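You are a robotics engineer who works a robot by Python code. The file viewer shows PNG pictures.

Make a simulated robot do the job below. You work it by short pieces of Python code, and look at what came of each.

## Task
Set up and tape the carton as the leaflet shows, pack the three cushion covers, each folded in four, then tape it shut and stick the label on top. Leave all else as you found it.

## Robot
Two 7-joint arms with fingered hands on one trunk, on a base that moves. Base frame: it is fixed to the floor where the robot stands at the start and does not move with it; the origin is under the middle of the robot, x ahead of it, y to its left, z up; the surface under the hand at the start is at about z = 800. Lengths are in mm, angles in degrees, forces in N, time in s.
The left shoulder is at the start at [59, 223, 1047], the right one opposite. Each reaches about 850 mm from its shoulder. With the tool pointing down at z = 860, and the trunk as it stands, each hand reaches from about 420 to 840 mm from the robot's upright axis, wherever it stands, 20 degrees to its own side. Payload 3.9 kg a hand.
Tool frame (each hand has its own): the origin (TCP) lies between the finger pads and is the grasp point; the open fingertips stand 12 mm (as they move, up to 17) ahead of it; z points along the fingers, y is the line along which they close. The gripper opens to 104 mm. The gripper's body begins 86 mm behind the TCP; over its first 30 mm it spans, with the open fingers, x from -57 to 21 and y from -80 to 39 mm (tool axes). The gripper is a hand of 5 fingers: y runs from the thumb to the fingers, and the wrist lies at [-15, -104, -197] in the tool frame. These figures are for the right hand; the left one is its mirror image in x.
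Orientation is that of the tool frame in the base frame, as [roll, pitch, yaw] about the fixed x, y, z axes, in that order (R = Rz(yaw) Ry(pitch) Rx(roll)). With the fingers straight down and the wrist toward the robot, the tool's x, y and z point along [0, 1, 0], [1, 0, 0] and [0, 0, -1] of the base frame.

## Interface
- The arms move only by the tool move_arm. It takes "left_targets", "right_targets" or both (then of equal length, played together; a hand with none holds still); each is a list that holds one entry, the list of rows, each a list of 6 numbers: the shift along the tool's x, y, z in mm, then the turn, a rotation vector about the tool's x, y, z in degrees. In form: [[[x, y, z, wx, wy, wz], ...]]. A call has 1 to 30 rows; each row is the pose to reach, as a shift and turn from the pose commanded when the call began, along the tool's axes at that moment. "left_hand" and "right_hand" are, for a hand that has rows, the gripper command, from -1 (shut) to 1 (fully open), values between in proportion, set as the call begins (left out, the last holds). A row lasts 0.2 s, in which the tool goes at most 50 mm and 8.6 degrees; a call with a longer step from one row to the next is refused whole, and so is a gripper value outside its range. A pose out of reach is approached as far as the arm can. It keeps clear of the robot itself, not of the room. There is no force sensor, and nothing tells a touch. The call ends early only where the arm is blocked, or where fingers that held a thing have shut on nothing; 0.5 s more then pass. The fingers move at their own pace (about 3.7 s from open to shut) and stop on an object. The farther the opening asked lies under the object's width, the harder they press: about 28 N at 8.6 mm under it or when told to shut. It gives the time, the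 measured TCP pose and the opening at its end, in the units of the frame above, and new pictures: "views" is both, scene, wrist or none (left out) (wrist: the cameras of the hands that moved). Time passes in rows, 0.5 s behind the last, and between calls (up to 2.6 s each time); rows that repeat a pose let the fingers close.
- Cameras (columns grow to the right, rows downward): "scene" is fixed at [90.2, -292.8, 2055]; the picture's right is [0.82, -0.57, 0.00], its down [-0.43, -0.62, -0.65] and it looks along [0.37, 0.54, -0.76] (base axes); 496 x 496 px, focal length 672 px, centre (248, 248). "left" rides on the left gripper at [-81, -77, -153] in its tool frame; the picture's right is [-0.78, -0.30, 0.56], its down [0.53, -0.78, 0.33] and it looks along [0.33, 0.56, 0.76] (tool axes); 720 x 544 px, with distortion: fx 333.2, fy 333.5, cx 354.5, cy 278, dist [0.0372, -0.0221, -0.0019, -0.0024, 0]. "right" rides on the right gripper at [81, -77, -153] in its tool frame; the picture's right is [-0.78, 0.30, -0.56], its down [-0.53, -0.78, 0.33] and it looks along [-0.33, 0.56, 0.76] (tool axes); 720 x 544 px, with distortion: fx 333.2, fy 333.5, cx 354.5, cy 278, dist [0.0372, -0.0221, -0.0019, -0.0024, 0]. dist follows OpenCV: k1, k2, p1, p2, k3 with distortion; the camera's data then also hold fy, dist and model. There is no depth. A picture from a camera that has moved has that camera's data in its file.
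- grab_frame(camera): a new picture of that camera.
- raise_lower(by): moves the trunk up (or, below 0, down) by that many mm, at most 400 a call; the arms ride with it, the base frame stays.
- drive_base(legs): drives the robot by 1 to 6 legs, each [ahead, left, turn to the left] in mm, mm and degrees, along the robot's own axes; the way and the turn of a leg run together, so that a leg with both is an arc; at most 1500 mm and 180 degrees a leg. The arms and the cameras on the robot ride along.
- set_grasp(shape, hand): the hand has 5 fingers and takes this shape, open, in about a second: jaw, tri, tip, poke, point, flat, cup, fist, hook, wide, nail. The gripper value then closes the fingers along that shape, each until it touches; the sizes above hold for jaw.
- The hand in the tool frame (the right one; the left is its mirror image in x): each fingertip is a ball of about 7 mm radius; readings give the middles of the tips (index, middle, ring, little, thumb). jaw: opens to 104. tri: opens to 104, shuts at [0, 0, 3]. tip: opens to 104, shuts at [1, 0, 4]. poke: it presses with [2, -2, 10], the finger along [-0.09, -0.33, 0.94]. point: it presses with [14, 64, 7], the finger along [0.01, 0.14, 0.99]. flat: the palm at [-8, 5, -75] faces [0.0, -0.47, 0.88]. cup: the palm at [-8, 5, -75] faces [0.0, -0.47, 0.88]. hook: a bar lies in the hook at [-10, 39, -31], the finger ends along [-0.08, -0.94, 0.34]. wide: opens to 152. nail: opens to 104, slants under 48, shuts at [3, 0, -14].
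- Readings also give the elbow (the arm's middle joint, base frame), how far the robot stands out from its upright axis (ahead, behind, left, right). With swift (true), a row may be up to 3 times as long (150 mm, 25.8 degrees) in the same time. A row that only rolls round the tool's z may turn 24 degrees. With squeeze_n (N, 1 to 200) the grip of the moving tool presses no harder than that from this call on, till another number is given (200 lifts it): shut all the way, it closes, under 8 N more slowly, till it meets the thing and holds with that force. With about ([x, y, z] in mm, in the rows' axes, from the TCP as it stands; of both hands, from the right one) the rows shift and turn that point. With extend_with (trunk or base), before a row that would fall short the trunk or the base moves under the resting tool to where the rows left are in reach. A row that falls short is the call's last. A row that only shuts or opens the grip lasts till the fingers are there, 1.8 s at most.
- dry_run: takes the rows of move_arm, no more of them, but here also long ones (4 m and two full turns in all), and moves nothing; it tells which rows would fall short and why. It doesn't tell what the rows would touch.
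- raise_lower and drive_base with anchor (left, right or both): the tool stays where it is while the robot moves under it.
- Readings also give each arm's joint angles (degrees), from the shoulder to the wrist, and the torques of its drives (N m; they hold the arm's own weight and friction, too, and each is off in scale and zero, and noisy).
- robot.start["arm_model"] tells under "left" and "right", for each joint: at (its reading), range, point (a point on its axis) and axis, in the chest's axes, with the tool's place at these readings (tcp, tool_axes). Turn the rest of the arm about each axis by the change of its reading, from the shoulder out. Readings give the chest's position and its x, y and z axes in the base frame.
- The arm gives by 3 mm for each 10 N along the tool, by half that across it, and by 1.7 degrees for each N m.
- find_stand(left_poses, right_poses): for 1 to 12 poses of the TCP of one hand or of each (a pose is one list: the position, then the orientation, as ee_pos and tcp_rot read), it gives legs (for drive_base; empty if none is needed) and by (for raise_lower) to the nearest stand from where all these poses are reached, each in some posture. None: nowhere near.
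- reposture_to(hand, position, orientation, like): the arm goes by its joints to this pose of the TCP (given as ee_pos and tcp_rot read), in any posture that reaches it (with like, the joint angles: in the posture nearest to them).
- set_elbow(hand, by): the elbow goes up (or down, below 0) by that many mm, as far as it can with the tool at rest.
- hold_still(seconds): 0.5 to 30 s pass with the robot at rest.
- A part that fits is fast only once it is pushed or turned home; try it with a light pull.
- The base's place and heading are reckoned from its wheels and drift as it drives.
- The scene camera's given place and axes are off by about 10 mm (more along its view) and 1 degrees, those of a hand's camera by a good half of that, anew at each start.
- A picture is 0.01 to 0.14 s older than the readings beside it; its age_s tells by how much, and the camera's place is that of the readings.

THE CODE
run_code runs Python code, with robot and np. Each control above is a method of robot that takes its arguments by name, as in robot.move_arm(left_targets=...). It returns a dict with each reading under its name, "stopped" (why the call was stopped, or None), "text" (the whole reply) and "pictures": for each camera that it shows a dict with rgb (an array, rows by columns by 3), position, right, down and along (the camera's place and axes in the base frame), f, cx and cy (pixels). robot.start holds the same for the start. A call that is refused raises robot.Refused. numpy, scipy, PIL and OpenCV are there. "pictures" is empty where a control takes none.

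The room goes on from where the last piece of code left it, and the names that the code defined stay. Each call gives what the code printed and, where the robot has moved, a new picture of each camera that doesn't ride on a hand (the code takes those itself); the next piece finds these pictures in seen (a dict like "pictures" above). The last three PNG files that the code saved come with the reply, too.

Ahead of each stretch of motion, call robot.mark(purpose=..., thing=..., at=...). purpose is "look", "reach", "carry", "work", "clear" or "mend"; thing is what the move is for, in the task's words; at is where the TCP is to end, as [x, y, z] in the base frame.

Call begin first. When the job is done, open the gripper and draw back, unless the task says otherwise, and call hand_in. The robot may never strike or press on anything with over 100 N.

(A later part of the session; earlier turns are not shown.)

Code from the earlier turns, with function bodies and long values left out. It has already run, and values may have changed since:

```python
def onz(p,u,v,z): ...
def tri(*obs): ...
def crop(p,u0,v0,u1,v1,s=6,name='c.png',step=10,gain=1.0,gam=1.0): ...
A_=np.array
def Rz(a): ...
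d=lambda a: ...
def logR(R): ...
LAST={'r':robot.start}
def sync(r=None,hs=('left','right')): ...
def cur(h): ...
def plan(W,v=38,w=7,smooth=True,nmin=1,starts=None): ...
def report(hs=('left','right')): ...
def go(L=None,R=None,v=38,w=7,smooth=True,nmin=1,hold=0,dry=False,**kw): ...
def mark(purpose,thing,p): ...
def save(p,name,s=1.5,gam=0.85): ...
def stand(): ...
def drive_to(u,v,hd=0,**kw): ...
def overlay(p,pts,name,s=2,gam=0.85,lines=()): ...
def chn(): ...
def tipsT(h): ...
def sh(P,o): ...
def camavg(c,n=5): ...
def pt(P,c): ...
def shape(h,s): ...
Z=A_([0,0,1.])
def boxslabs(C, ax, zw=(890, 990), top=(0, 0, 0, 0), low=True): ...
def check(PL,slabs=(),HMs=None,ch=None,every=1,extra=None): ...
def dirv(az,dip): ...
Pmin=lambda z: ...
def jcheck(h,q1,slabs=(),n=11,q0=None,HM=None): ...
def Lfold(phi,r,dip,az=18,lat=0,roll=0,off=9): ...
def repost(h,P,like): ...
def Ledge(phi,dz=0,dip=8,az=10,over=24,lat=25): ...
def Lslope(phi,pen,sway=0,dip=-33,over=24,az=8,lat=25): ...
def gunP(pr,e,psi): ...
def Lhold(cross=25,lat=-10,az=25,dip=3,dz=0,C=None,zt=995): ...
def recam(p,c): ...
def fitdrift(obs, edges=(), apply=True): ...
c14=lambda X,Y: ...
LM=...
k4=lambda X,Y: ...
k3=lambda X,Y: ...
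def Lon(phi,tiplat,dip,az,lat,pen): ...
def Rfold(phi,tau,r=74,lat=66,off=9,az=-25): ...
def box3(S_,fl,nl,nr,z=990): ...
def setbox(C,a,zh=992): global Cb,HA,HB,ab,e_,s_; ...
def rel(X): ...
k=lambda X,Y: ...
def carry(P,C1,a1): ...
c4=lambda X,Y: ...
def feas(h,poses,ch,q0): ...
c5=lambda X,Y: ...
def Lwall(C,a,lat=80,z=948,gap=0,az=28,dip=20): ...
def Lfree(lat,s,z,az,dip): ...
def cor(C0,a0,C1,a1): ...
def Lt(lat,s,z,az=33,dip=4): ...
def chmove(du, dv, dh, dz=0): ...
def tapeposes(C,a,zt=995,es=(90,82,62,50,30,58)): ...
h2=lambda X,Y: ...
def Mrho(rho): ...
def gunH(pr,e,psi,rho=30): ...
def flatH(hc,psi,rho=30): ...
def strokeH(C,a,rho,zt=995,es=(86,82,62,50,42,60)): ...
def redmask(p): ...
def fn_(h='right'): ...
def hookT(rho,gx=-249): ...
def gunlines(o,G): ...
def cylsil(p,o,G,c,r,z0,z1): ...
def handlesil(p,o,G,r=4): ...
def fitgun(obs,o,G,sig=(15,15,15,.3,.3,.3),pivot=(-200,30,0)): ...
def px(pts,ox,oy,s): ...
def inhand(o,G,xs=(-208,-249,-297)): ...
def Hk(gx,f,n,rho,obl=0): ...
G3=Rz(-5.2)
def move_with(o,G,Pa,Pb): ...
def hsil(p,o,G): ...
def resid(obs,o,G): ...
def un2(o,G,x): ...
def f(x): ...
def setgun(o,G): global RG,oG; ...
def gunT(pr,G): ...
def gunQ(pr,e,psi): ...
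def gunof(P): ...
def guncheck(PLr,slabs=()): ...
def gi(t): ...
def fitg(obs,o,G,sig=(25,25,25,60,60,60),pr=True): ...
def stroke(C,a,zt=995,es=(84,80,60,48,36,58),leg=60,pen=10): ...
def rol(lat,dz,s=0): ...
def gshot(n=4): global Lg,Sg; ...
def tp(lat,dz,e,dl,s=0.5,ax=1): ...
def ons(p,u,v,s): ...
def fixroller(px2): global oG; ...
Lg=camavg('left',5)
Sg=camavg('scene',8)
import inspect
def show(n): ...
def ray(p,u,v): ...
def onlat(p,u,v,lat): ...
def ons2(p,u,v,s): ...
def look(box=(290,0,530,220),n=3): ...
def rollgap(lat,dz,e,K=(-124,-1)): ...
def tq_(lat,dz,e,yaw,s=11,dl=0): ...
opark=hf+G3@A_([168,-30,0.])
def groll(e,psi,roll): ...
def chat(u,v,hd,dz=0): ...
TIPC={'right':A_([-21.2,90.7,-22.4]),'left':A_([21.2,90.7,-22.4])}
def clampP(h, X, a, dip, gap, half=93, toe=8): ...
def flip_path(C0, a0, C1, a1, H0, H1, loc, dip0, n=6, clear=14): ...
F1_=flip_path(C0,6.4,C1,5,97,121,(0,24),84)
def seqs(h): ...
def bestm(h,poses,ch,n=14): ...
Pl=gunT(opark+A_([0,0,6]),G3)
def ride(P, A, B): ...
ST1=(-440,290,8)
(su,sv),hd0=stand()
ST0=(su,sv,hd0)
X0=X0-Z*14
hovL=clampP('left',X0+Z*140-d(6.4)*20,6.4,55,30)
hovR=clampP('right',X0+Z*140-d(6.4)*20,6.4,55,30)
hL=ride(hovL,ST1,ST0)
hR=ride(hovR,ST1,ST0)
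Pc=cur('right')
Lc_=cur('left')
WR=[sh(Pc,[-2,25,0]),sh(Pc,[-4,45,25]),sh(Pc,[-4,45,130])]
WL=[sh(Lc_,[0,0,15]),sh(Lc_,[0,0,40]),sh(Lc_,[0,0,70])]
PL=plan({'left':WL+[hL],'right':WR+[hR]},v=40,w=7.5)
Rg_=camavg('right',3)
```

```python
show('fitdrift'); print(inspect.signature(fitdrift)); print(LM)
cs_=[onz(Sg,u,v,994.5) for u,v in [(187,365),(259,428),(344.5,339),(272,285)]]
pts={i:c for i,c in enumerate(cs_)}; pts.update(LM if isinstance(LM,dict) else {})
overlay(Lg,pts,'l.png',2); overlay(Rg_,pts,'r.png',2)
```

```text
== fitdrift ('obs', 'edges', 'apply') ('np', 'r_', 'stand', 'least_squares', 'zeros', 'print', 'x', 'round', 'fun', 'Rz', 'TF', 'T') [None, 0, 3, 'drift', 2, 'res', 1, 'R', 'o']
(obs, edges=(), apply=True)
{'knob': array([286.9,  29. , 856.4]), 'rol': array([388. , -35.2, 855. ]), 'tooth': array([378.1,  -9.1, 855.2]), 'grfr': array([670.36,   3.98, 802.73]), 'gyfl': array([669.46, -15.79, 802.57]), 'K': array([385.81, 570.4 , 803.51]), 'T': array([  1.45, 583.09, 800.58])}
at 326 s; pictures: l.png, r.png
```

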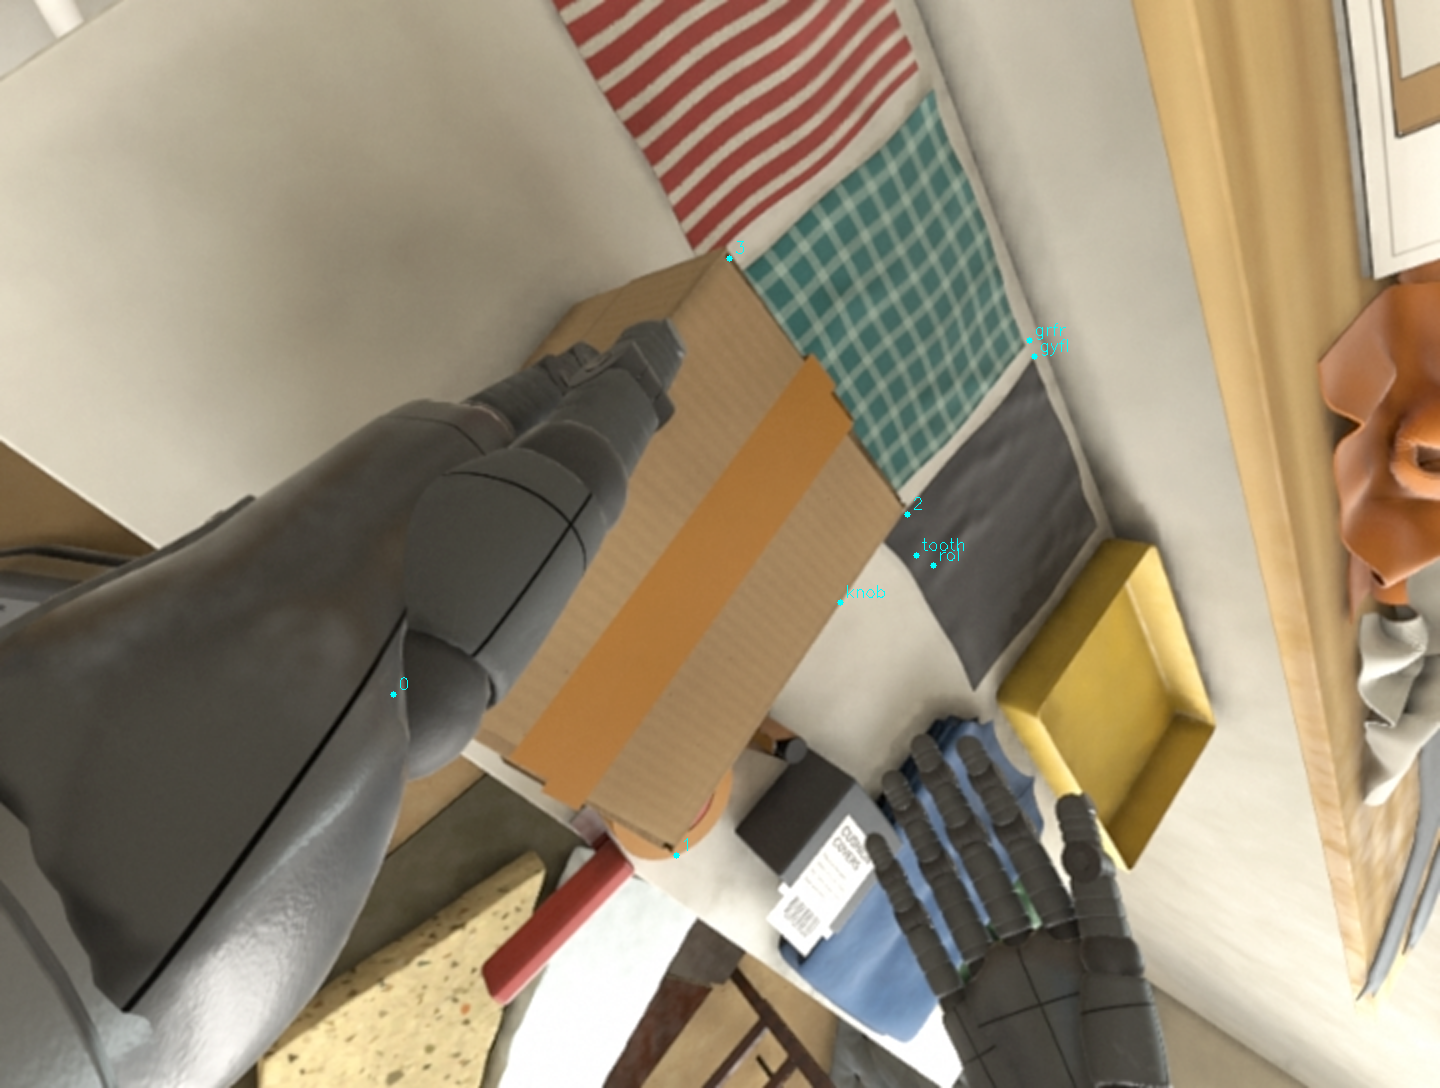

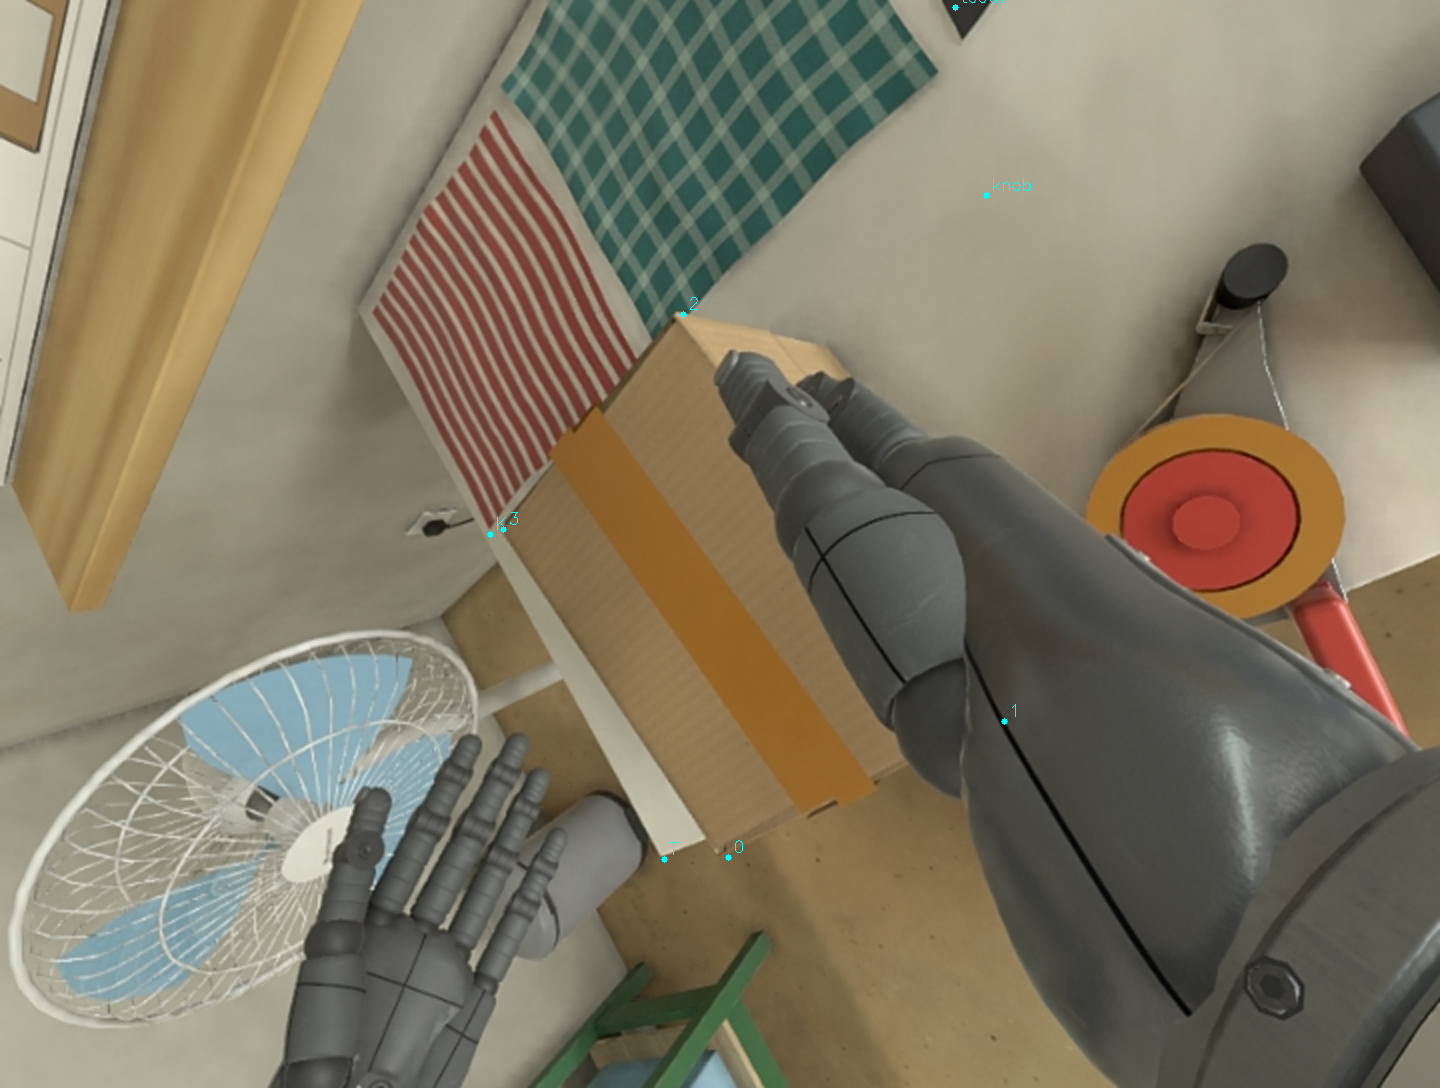

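```python
k2=tri((Lg,451.5-.25,252.5-.25),(Rg_,340-.25,157-.25)); k3=tri((Lg,364-.25,125-.25),(Rg_,254-.25,266.5-.25))
print(k2,k3)
k2=k2[0] if isinstance(k2,tuple) else k2; k3=k3[0] if isinstance(k3,tuple) else k3
k1=onz(Lg,334,423,994); k0=onz(Rg_,361,425,994); print(k0,k1,[c.round() for c in cs_])
print('gun knob',onz(Rg_,603.3,260.8,856.4),'roller',onz(Rg_,626.8,137.3,855),'table corner',onz(Rg_,331,428,800.5))
kk=A_([k0,k1,k2,k3]); Cc=kk.mean(0); ax=kk[2]+kk[3]-kk[0]-kk[1]; ac=np.degrees(np.arctan2(ax[1],ax[0])); print(Cc,ac,np.linalg.norm(kk[0]-kk[1]),np.linalg.norm(kk[2]-kk[3]))
```

```text
(array([302. , 161.1, 990.5]), [0.3, 0.3]) (array([286.9, 344.7, 992.1]), [3.2, 3.2])
[ 51.91 314.82 994.  ] [ 62.81 141.08 994.  ] [array([ 48., 313., 994.]), array([ 61., 134., 994.]), array([299., 158., 994.]), array([287., 342., 994.])]
gun knob [ 75.87  34.95 856.4 ] roller [169.33 -38.5  855.  ] table corner [  3.72 582.68 800.5 ]
[175.91 240.42 992.65] 6.007453993475031 174.0893028975761 184.226843863754
at 326 s; pictures: none, as the robot has not moved
```

```python
GUNPARK=dict(knob=A_([75.9,35,856.4]),roller=A_([169.3,-38.5,829.]))
C0=(176,240); C1=(150,345)
F1_=flip_path(C0,6,C1,5,97,122,(0,22),84)
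X0=F1_[0][0]-Z*14
def both(X,a,dip,gap,**k): return clampP('left',X,a,dip,gap,**k),clampP('right',X,a,dip,gap,**k)
Wp=[both(X0+Z*50,6,72,24),both(X0,6,84,14),both(X0,6,84,-5)]
WL=[w[0] for w in Wp]; WR=[w[1] for w in Wp]
Wf=[both(X,a,dp_,-5) for X,a,dp_ in F1_]
PL=plan({'left':WL+[w[0] for w in Wf],'right':WR+[w[1] for w in Wf]},v=30,w=6); check(PL)
go(L=WL+[w[0] for w in Wf],R=WR+[w[1] for w in Wf],dry=True)
mark('reach','carton',WR[-1][0])
r=go(L=WL[:2],R=WR[:2],v=34,w=7)
r=go(L=WL[2:],R=WR[2:],v=7)
print(LAST['r']['left_fingertips'],LAST['r']['right_fingertips'])
```

```text
left n 23 ikerr 0 marg 25 q [ 12.  27. -35. 106. -18.  -3. 132.] {'table': (90, 'palm', 22)}
right n 23 ikerr 0 marg 6 q [  7.  28. -31. 110. -36.  -7. 150.] {'table': (86, 'palm', 22), 'shelf': (95, 'cam', 5)}
hands 168 10
20 rows: every row is in reach
left fingertips at the last pose, as now bent (base frame): [[391.0, 459.0, 970.0], [403.0, 453.0, 948.0], [397.0, 462.0, 926.0], [374.0, 459.0, 901.0], [342.0, 453.0, 993.0]]
right fingertips at the last pose, as now bent (base frame): [[434.0, 264.0, 970.0], [447.0, 268.0, 949.0], [440.0, 265.0, 925.0], [420.0, 256.0, 901.0], [390.0, 246.0, 993.0]]
L p [182.3 302.8 998.6] dp [-0.2 -0.  -0.2] dr [ 0.  -0.1 -0. ] w 0.0 q [ 79.   9. -65.  54.  89. -75. 125.] tq [19.2 -1.3  5.2  2.3  0.2  0.5 -0.1]
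R p [195.6 180.1 998.7] dp [ 0.3  0.2 -0.1] dr [0.  0.  0.1] w 0.0 q [ 100.   40. -110.   61.  135.  -65.   99.] tq [15.2 -1.2  6.5 -1.9  0.4  0.3 -0.1]
L p [184.8 285.  998.5] dp [ 0.4  1.1 -0.3] dr [ 0.4 -0.2 -0.1] w 0.0 q [ 79.   7. -65.  52.  88. -75. 126.] tq [18.8 -2.6  5.4  3.   0.5  0.6 -0. ]
R p [193.8 197.7 998.8] dp [ 0.4 -1.1  0. ] dr [-0.4 -0.1  0. ] w 0.0 q [ 100.   38. -110.   63.  134.  -64.  102.] tq [15.6 -1.6  7.3 -1.1  0.7  0.5 -0. ]
[[-11.9, 98.7, -26.1], [11.7, 104.4, -17.7], [32.4, 100.4, -27.2], [55.1, 76.2, -37.8], [-39.8, 57.0, -47.0]] [[11.7, 96.1, -24.2], [-10.3, 106.6, -20.2], [-33.8, 98.2, -23.7], [-55.2, 75.4, -35.7], [40.0, 56.7, -47.2]]
at 329 s; pictures: scene
```

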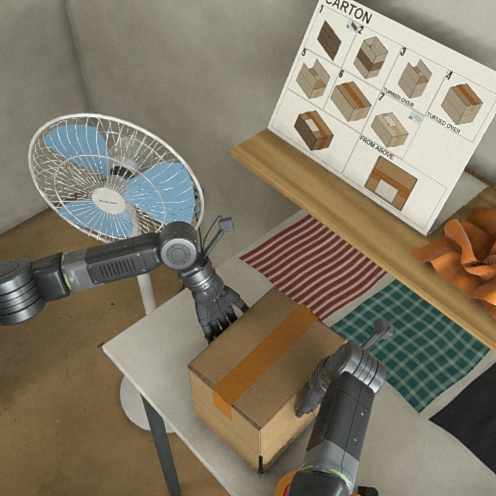

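```python
GAP=-8.5
Wp=[both(X0,6,84,GAP)]
r=go(L=[Wp[0][0]],R=[Wp[0][1]],v=4)
print(LAST['r']['left_fingertips'],LAST['r']['right_fingertips'])
Wf=[both(X,a,dp_,GAP) for X,a,dp_ in F1_]
mark('carry','carton',Wf[-1][1][0])
r=go(L=[w[0] for w in Wf[:2]],R=[w[1] for w in Wf[:2]],v=22,w=5)
gshot(2); Rg_=camavg('right',2); save(Sg,'s.png',2); save(Rg_,'r.png',1.3)
```

```text
L p [184.9 280.9 998.3] dp [ 0.1  0.5 -0.5] dr [ 0.4 -0.2  0. ] w 0.0 q [ 79.   6. -65.  52.  88. -75. 126.] tq [17.9 -1.2  5.5  3.4  0.6  0.8 -0. ]
R p [193.1 200.9 998.3] dp [ 0.1 -1.4 -0.5] dr [-0.5 -0.2  0. ] w 0.0 q [ 100.   38. -110.   63.  133.  -63.  102.] tq [15.6 -1.6  7.4 -0.1  0.8  0.6 -0.1]
[[-11.8, 98.3, -27.4], [11.1, 108.0, -25.3], [32.4, 100.4, -27.2], [55.1, 76.2, -37.8], [-39.8, 57.0, -47.0]] [[11.7, 96.4, -24.4], [-11.2, 106.8, -21.1], [-32.6, 97.8, -25.6], [-55.2, 75.4, -35.7], [40.0, 56.7, -47.2]]
L p [ 154.6  298.1 1039.5] dp [ 0.5  2.9 -1.4] dr [0.7 0.2 0.5] w 0.0 q [ 79.  19. -68.  79.  78. -67. 137.] tq [18.5 -4.   7.4  4.1  0.8  1.8 -0.1]
R p [ 163.3  214.5 1040.6] dp [ 1.2 -2.6 -0.3] dr [-0.9  0.1 -0.2] w 0.0 q [ 109.   48. -114.   86.  122.  -46.  112.] tq [13.4 -3.6 10.3 -0.1  0.9  1.5 -0.1]
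model roller [-282.  -49.  985.]
at 331 s; pictures: scene, s.png, r.png
```

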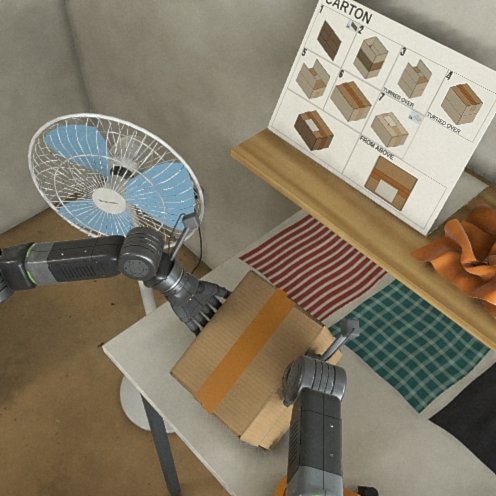

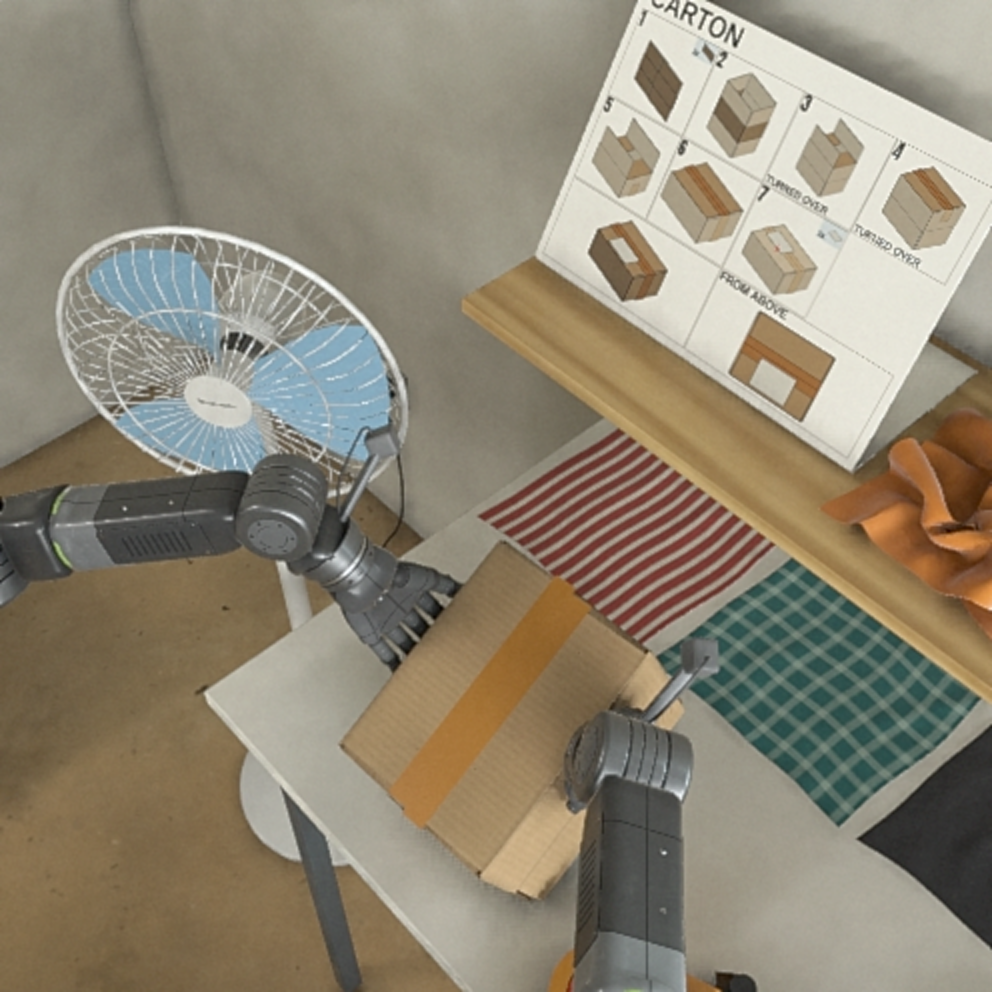

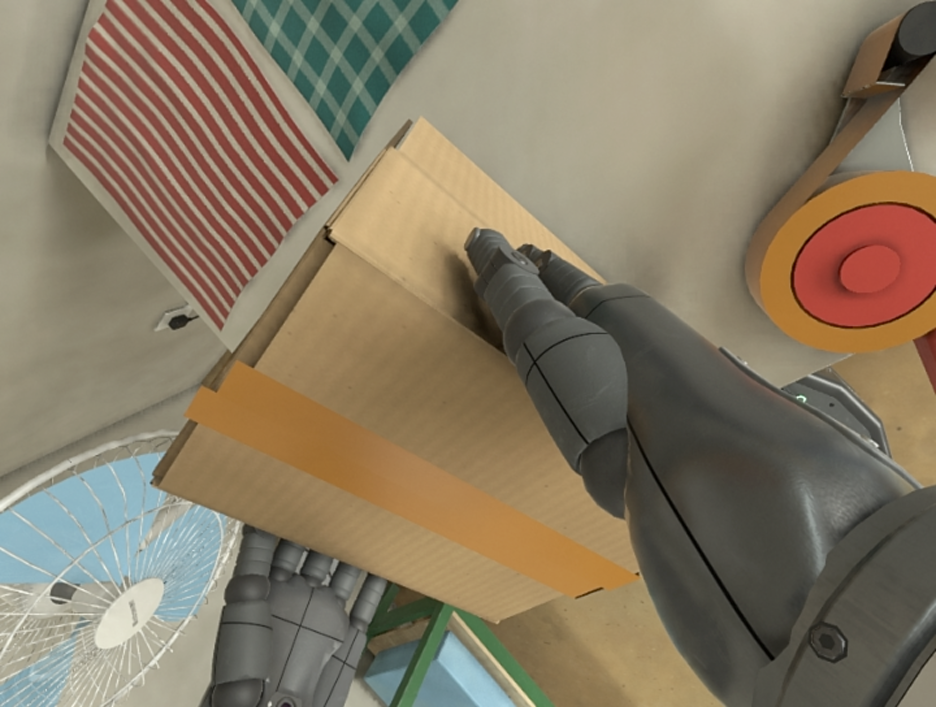

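```python
Xe,ae,de=F1_[-1]
Wd=both(Xe-Z*13,ae,de,GAP)
r=go(L=[w[0] for w in Wf[2:]]+[Wd[0]],R=[w[1] for w in Wf[2:]]+[Wd[1]],v=30,w=6)
gshot(3); Rg_=camavg('right',3); save(Sg,'s.png',2); save(Rg_,'r.png',1.3); save(Lg,'l.png',1.3)
```

```text
L p [ 45.4 379.4 937.9] dp [-0.3  4.1  1.4] dr [-0.1 -0.1  0.9] w 0.0 q [ 11.  26. -34. 104. -32.  -2. 145.] tq [ 7.  -0.1  0.7  7.  -0.2  1.7 -0.2]
R p [ 53.4 295.  938.6] dp [ 0.9 -2.   2.1] dr [-0.1 -0.2 -0.9] w 96.0 q [  7.  28. -32. 108. -56.  -7. 168.] tq [ 5.2  0.9  0.7  6.5  0.   1.7 -0.1]
model roller [-126.   47.  657.]
at 335 s; pictures: scene, s.png, r.png, l.png
```

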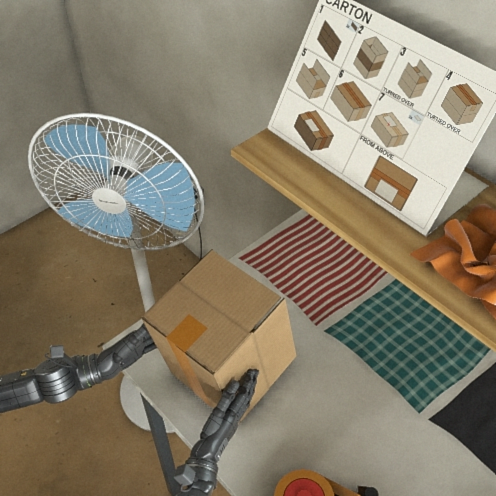

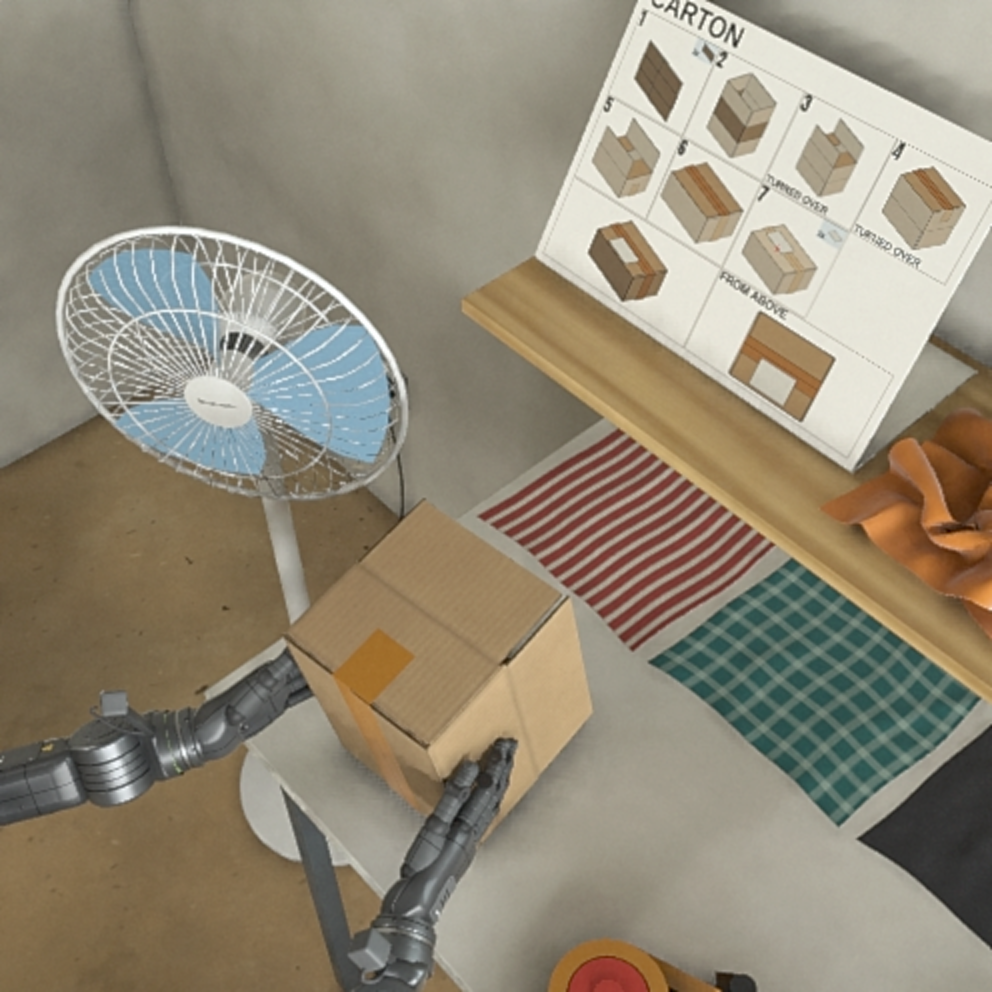

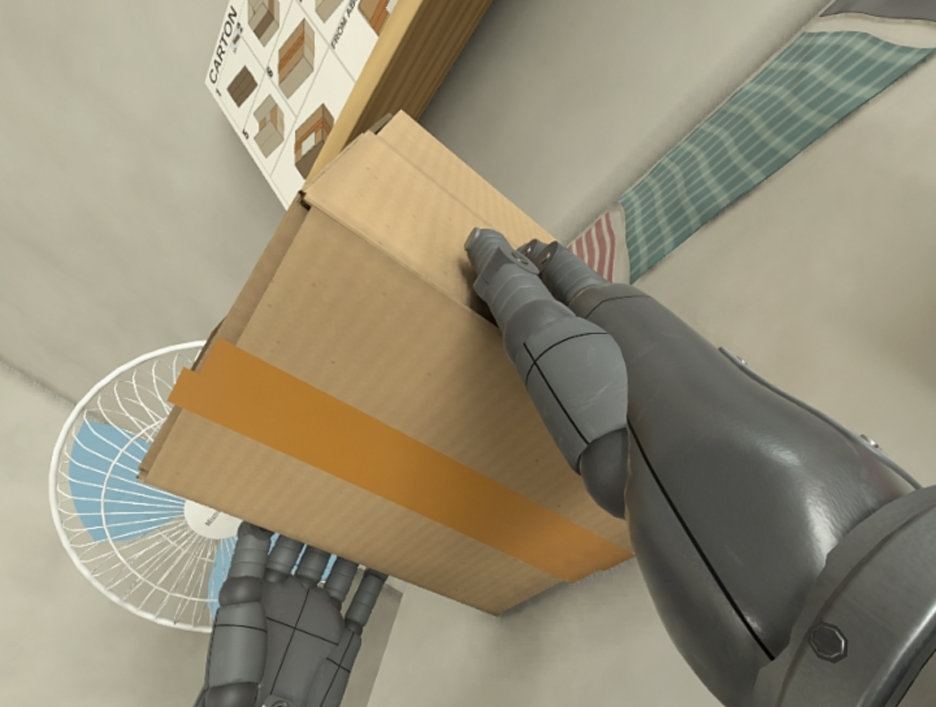

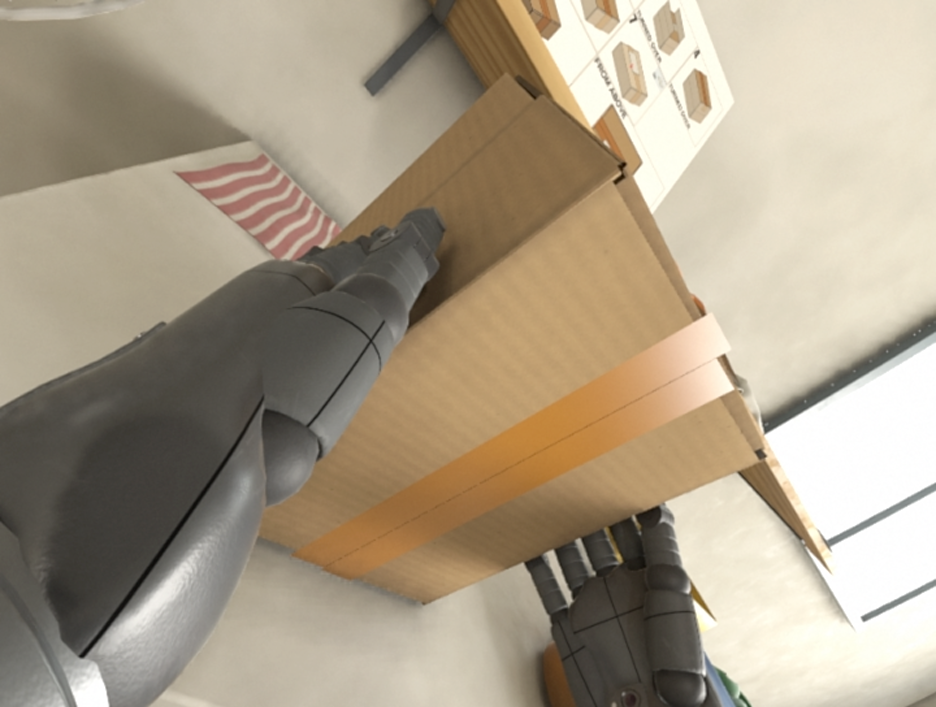

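```python
kk=A_([onz(Sg,u/2-.25,v/2-.25,1044) for u,v in [(286,634),(428,746),(569,597),(425,499)]]); print(kk.round(),kk.mean(0))
ax=kk[2]+kk[3]-kk[0]-kk[1]; print(np.degrees(np.arctan2(ax[1],ax[0])))
C2=(140,452)
F2_=flip_path(C1,5,C2,3,122,97,(-22,0),86)
X1=F2_[0][0]-Z*14
Wp=[both(X1,5,-2,14),both(X1+Z*6,5,30,20),both(X1+Z*6,5,60,20),both(X1,5,86,12)]
Wf=[both(X,a,dp_,GAP) for X,a,dp_ in F2_]; Xe,ae,de=F2_[-1]; Wf.append(both(Xe-Z*13,ae,de,GAP))
PL=plan({'left':[w[0] for w in Wp+Wf],'right':[w[1] for w in Wp+Wf]},v=35,w=7); check(PL)
go(L=[w[0] for w in Wp+Wf],R=[w[1] for w in Wp+Wf],dry=True)
```

```text
[[  36.  421. 1044.]
 [  57.  243. 1044.]
 [ 256.  276. 1044.]
 [ 235.  461. 1044.]] [ 146.09  350.28 1044.  ]
10.326118432178337
left n 29 ikerr 0 marg 26 q [ 18.  41. -40.  90.  15.  17. 115.] {'table': (33, 'palm', 28), 'leg': (54, 'palm', 28)}
right n 29 ikerr 0 marg 10 q [  8.   3. -30.  91. -46.  -3. 139.] {'table': (31, 'palm', 28)}
hands 157 14
29 rows: every row is in reach
left fingertips at the last pose, as now bent (base frame): [[392.0, 563.0, 911.0], [404.0, 565.0, 890.0], [396.0, 564.0, 866.0], [374.0, 566.0, 841.0], [345.0, 562.0, 935.0]]
right fingertips at the last pose, as now bent (base frame): [[428.0, 375.0, 910.0], [441.0, 380.0, 891.0], [433.0, 377.0, 866.0], [412.0, 369.0, 841.0], [384.0, 360.0, 935.0]]
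at 335 s; pictures: scene
```

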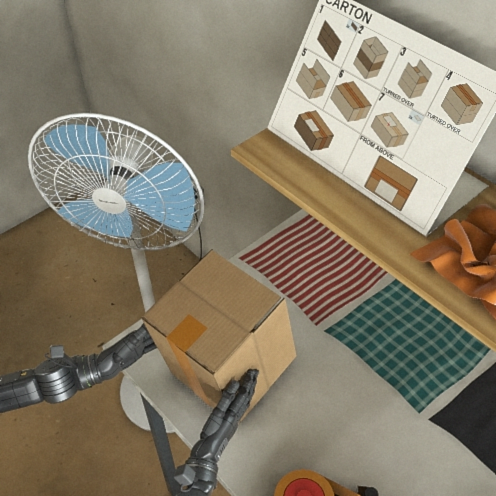

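```python
X1=X1+A_([-3,3,0])
Wp=[both(X1,6,-3,14),both(X1+Z*6,7,30,22),both(X1+Z*6,7,60,22),both(X1,7,86,16)]
mark('reach','carton',Wp[-1][1][0])
r=go(L=[w[0] for w in Wp],R=[w[1] for w in Wp],v=40,w=8)
gshot(3); Rg_=camavg('right',3); save(Sg,'s.png',2); save(Rg_,'r.png',2); save(Lg,'l.png',2)
```

```text
L p [ 133.2  411.7 1001. ] dp [ 0.3  0.4 -0.3] dr [ 0.  -0.1  0.2] w 0.0 q [ 77.  29. -66.  72.  96. -78. 127.] tq [17.7  0.4  6.8  1.6  0.3  0.5 -0.2]
R p [ 148.9  284.8 1000.7] dp [ 0.4  0.1 -0.6] dr [-0.2 -0.3  0.1] w 96.0 q [ 78.  35. -70.  75. 100. -76. 125.] tq [14.7  0.8  7.7  1.5  0.3  0.6 -0. ]
model roller [-295.   16. 1026.]
at 339 s; pictures: scene, s.png, r.png, l.png
```

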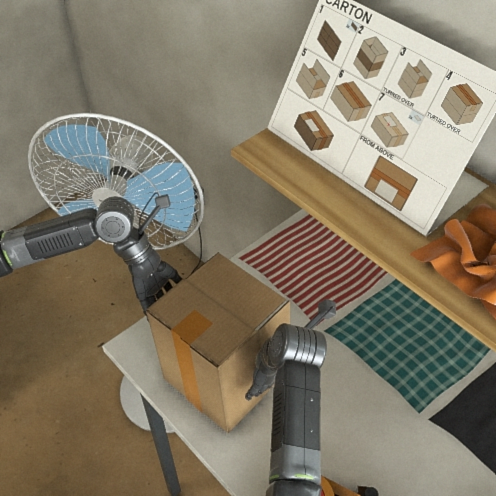

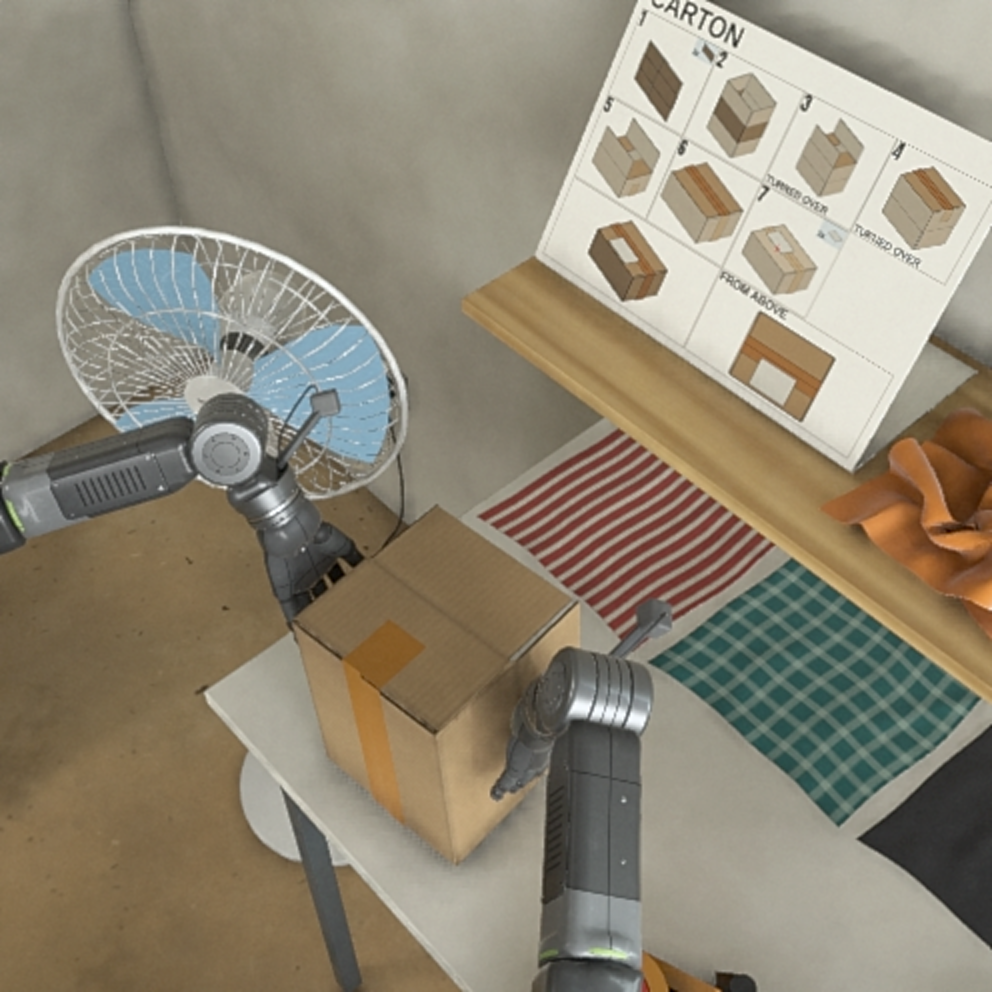

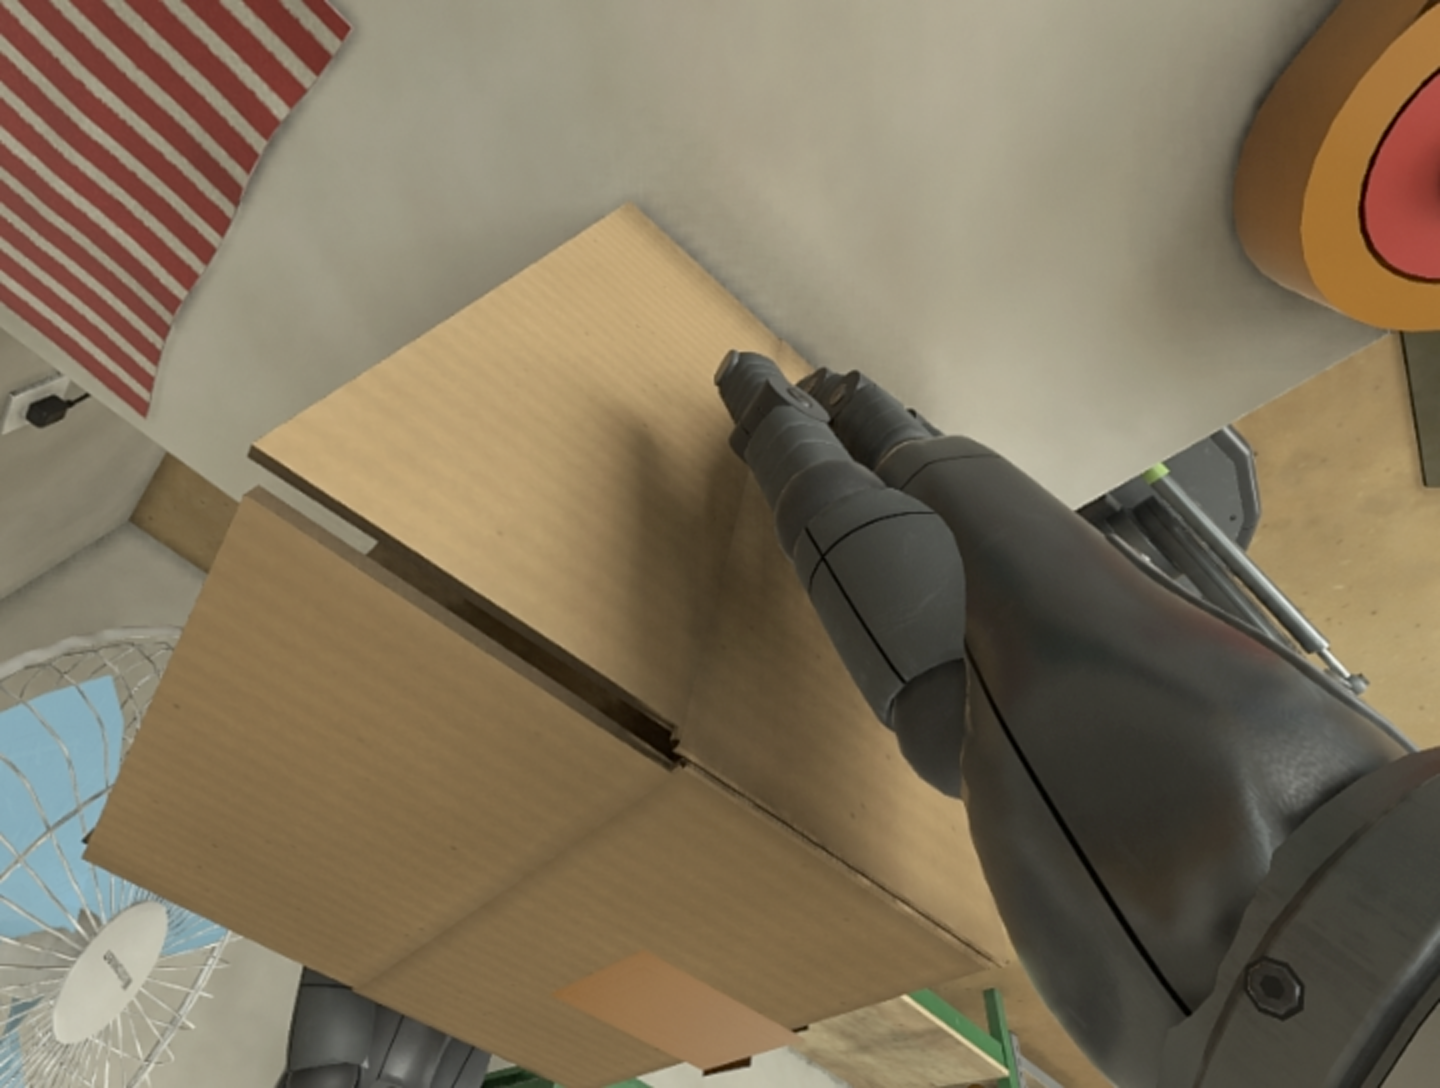

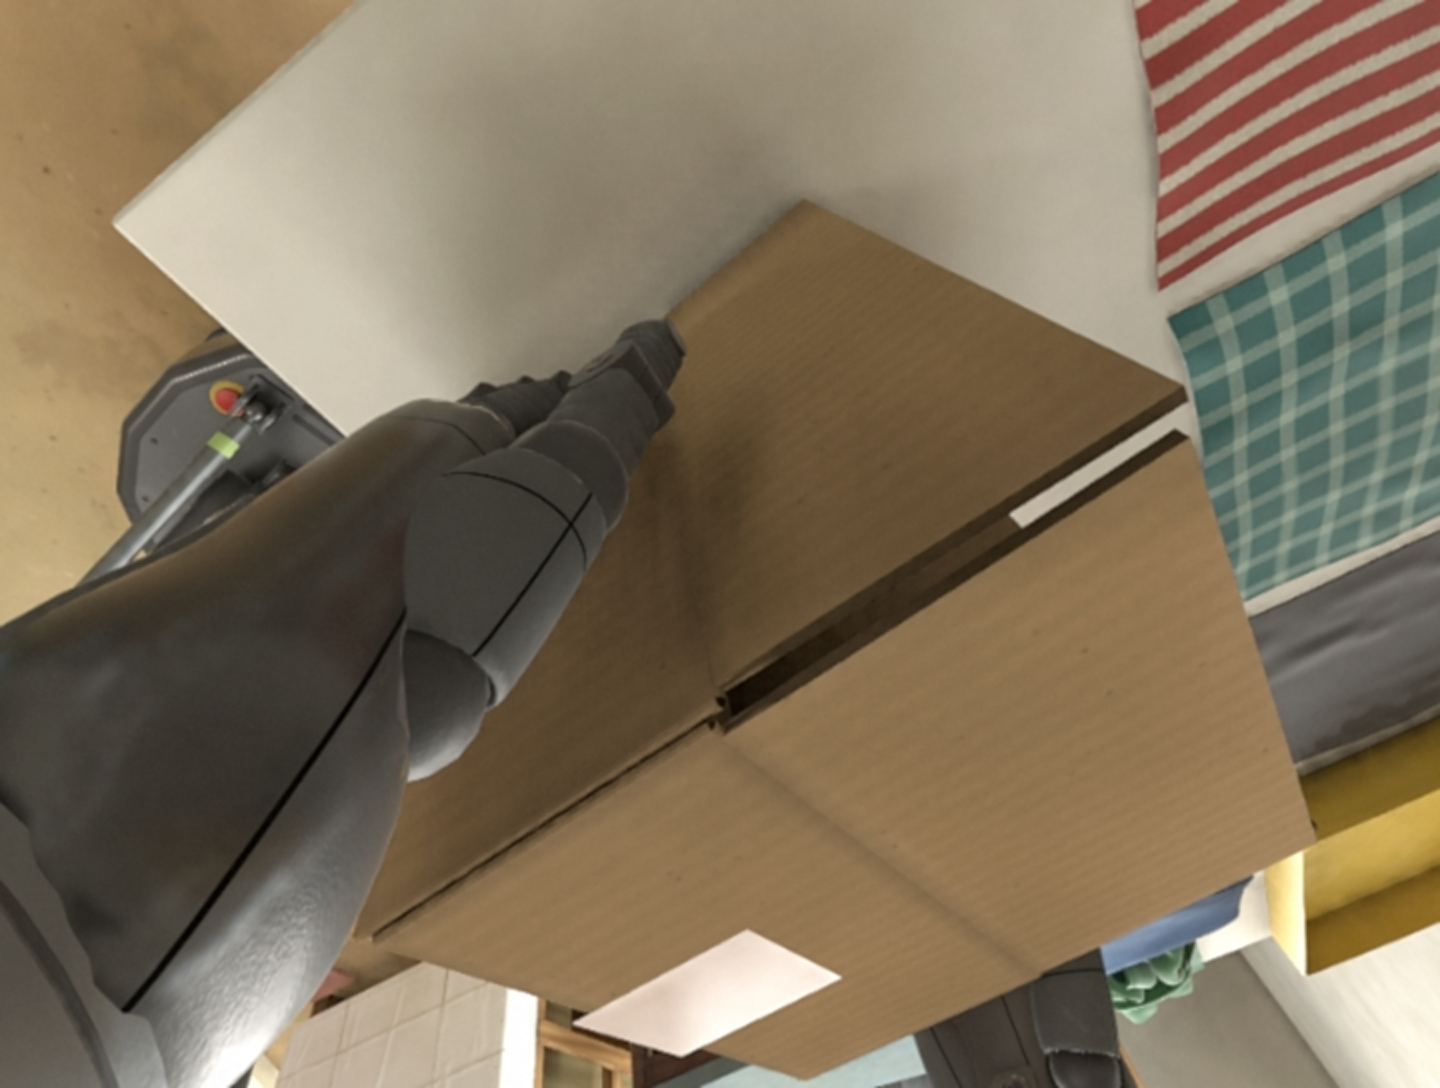

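```python
def q2(p,X,Y): return (p,X/2-.25,Y/2-.25)
kk=A_([onz(*q2(Sg,u,v),1045) for u,v in [(295,622),(437,733),(579,602),(437,505)]]); print(kk.round(),kk.mean(0))
ax=kk[2]+kk[3]-kk[0]-kk[1]; print(np.degrees(np.arctan2(ax[1],ax[0])))
print('bottom corners',onz(*q2(Rg_,630,202),801).round(),onz(*q2(Lg,805,200),801).round(),onz(*q2(Sg,456,864),801).round())
print('top',tri(q2(Rg_,250,450),q2(Sg,579,602)),tri(q2(Lg,1187,388),q2(Sg,437,505)),tri(q2(Rg_,682,762),q2(Lg,1035,977)),tri(q2(Rg_,355,988),q2(Lg,720,727)))
print(tipsT('left').round(),tipsT('right').round())
```

```text
[[  50.  426. 1045.]
 [  71.  247. 1045.]
 [ 258.  265. 1045.]
 [ 238.  446. 1045.]] [ 154.29  346.   1045.  ]
5.742618244352559
bottom corners [262. 264. 801.] [245. 443. 801.] [ 73. 242. 801.]
top (array([ 257.5,  264. , 1047.8]), [0.8, 0.8]) (array([ 244.3,  451.8, 1037.8]), [2.0, 2.0]) (array([ 167.4,  262.4, 1047.1]), [1.1, 1.1]) (array([ 149.3,  439.5, 1045. ]), [0.8, 0.8])
[[143. 464. 921.]
 [122. 466. 908.]
 [101. 465. 915.]
 [ 75. 467. 939.]
 [167. 480. 967.]] [[174. 231. 920.]
 [151. 230. 907.]
 [130. 226. 917.]
 [106. 219. 938.]
 [199. 227. 967.]]
at 339 s; pictures: none, as the robot has not moved
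```

```python
C1=(156,349); C2=(140,452)
F2_=flip_path(C1,5.7,C2,2,123,97,(-28,0),87)
X1=F2_[0][0]-Z*14
Wp=[both(X1,5.7,87,4),both(X1,5.7,87,GAP)]
r=go(L=[w[0] for w in Wp],R=[w[1] for w in Wp],v=7)
Wf=[both(X,a,dp_,GAP) for X,a,dp_ in F2_]; Xe,ae,de=F2_[-1]; Wf.append(both(Xe-Z*11,ae,de,GAP))
mark('carry','carton',Wf[-1][1][0])
r=go(L=[w[0] for w in Wf],R=[w[1] for w in Wf],v=28,w=6)
gshot(3); Rg_=camavg('right',3); save(Sg,'s.png',2); save(Rg_,'r.png',1.3); save(Lg,'l.png',1.3)
```

```text
L p [ 142.1  388.8 1001.6] dp [ 0.8  1.7 -0.4] dr [ 0.8 -0.   0.1] w 0.0 q [ 78.  24. -66.  68.  95. -79. 126.] tq [17.6 -2.4  6.1  3.   0.9  0.7 -0.1]
R p [ 150.7  306.9 1001.7] dp [ 1.6 -1.9 -0.3] dr [-0.7 -0.2  0. ] w 0.0 q [ 79.  31. -70.  73.  98. -76. 129.] tq [15.6 -1.1  7.2  2.3  0.7  1.1 -0. ]
L p [ 60.2 493.1 888.9] dp [ 0.   4.5 -0.7] dr [0.  0.3 0.9] w 96.0 q [ 17.  41. -40.  90.  10.  16. 120.] tq [ 9.7  2.5  3.8  8.2 -0.3  2.1 -0.3]
R p [ 64.9 406.3 890.1] dp [ 1.9 -3.7  0.5] dr [-0.1  0.1 -0.9] w 0.0 q [  7.   4. -31.  93. -54.  -6. 148.] tq [ 7.3 -4.3 -2.6  7.1 -0.2  2.6 -0.2]
model roller [-124.  159.  610.]
at 344 s; pictures: scene, s.png, r.png, l.png
```

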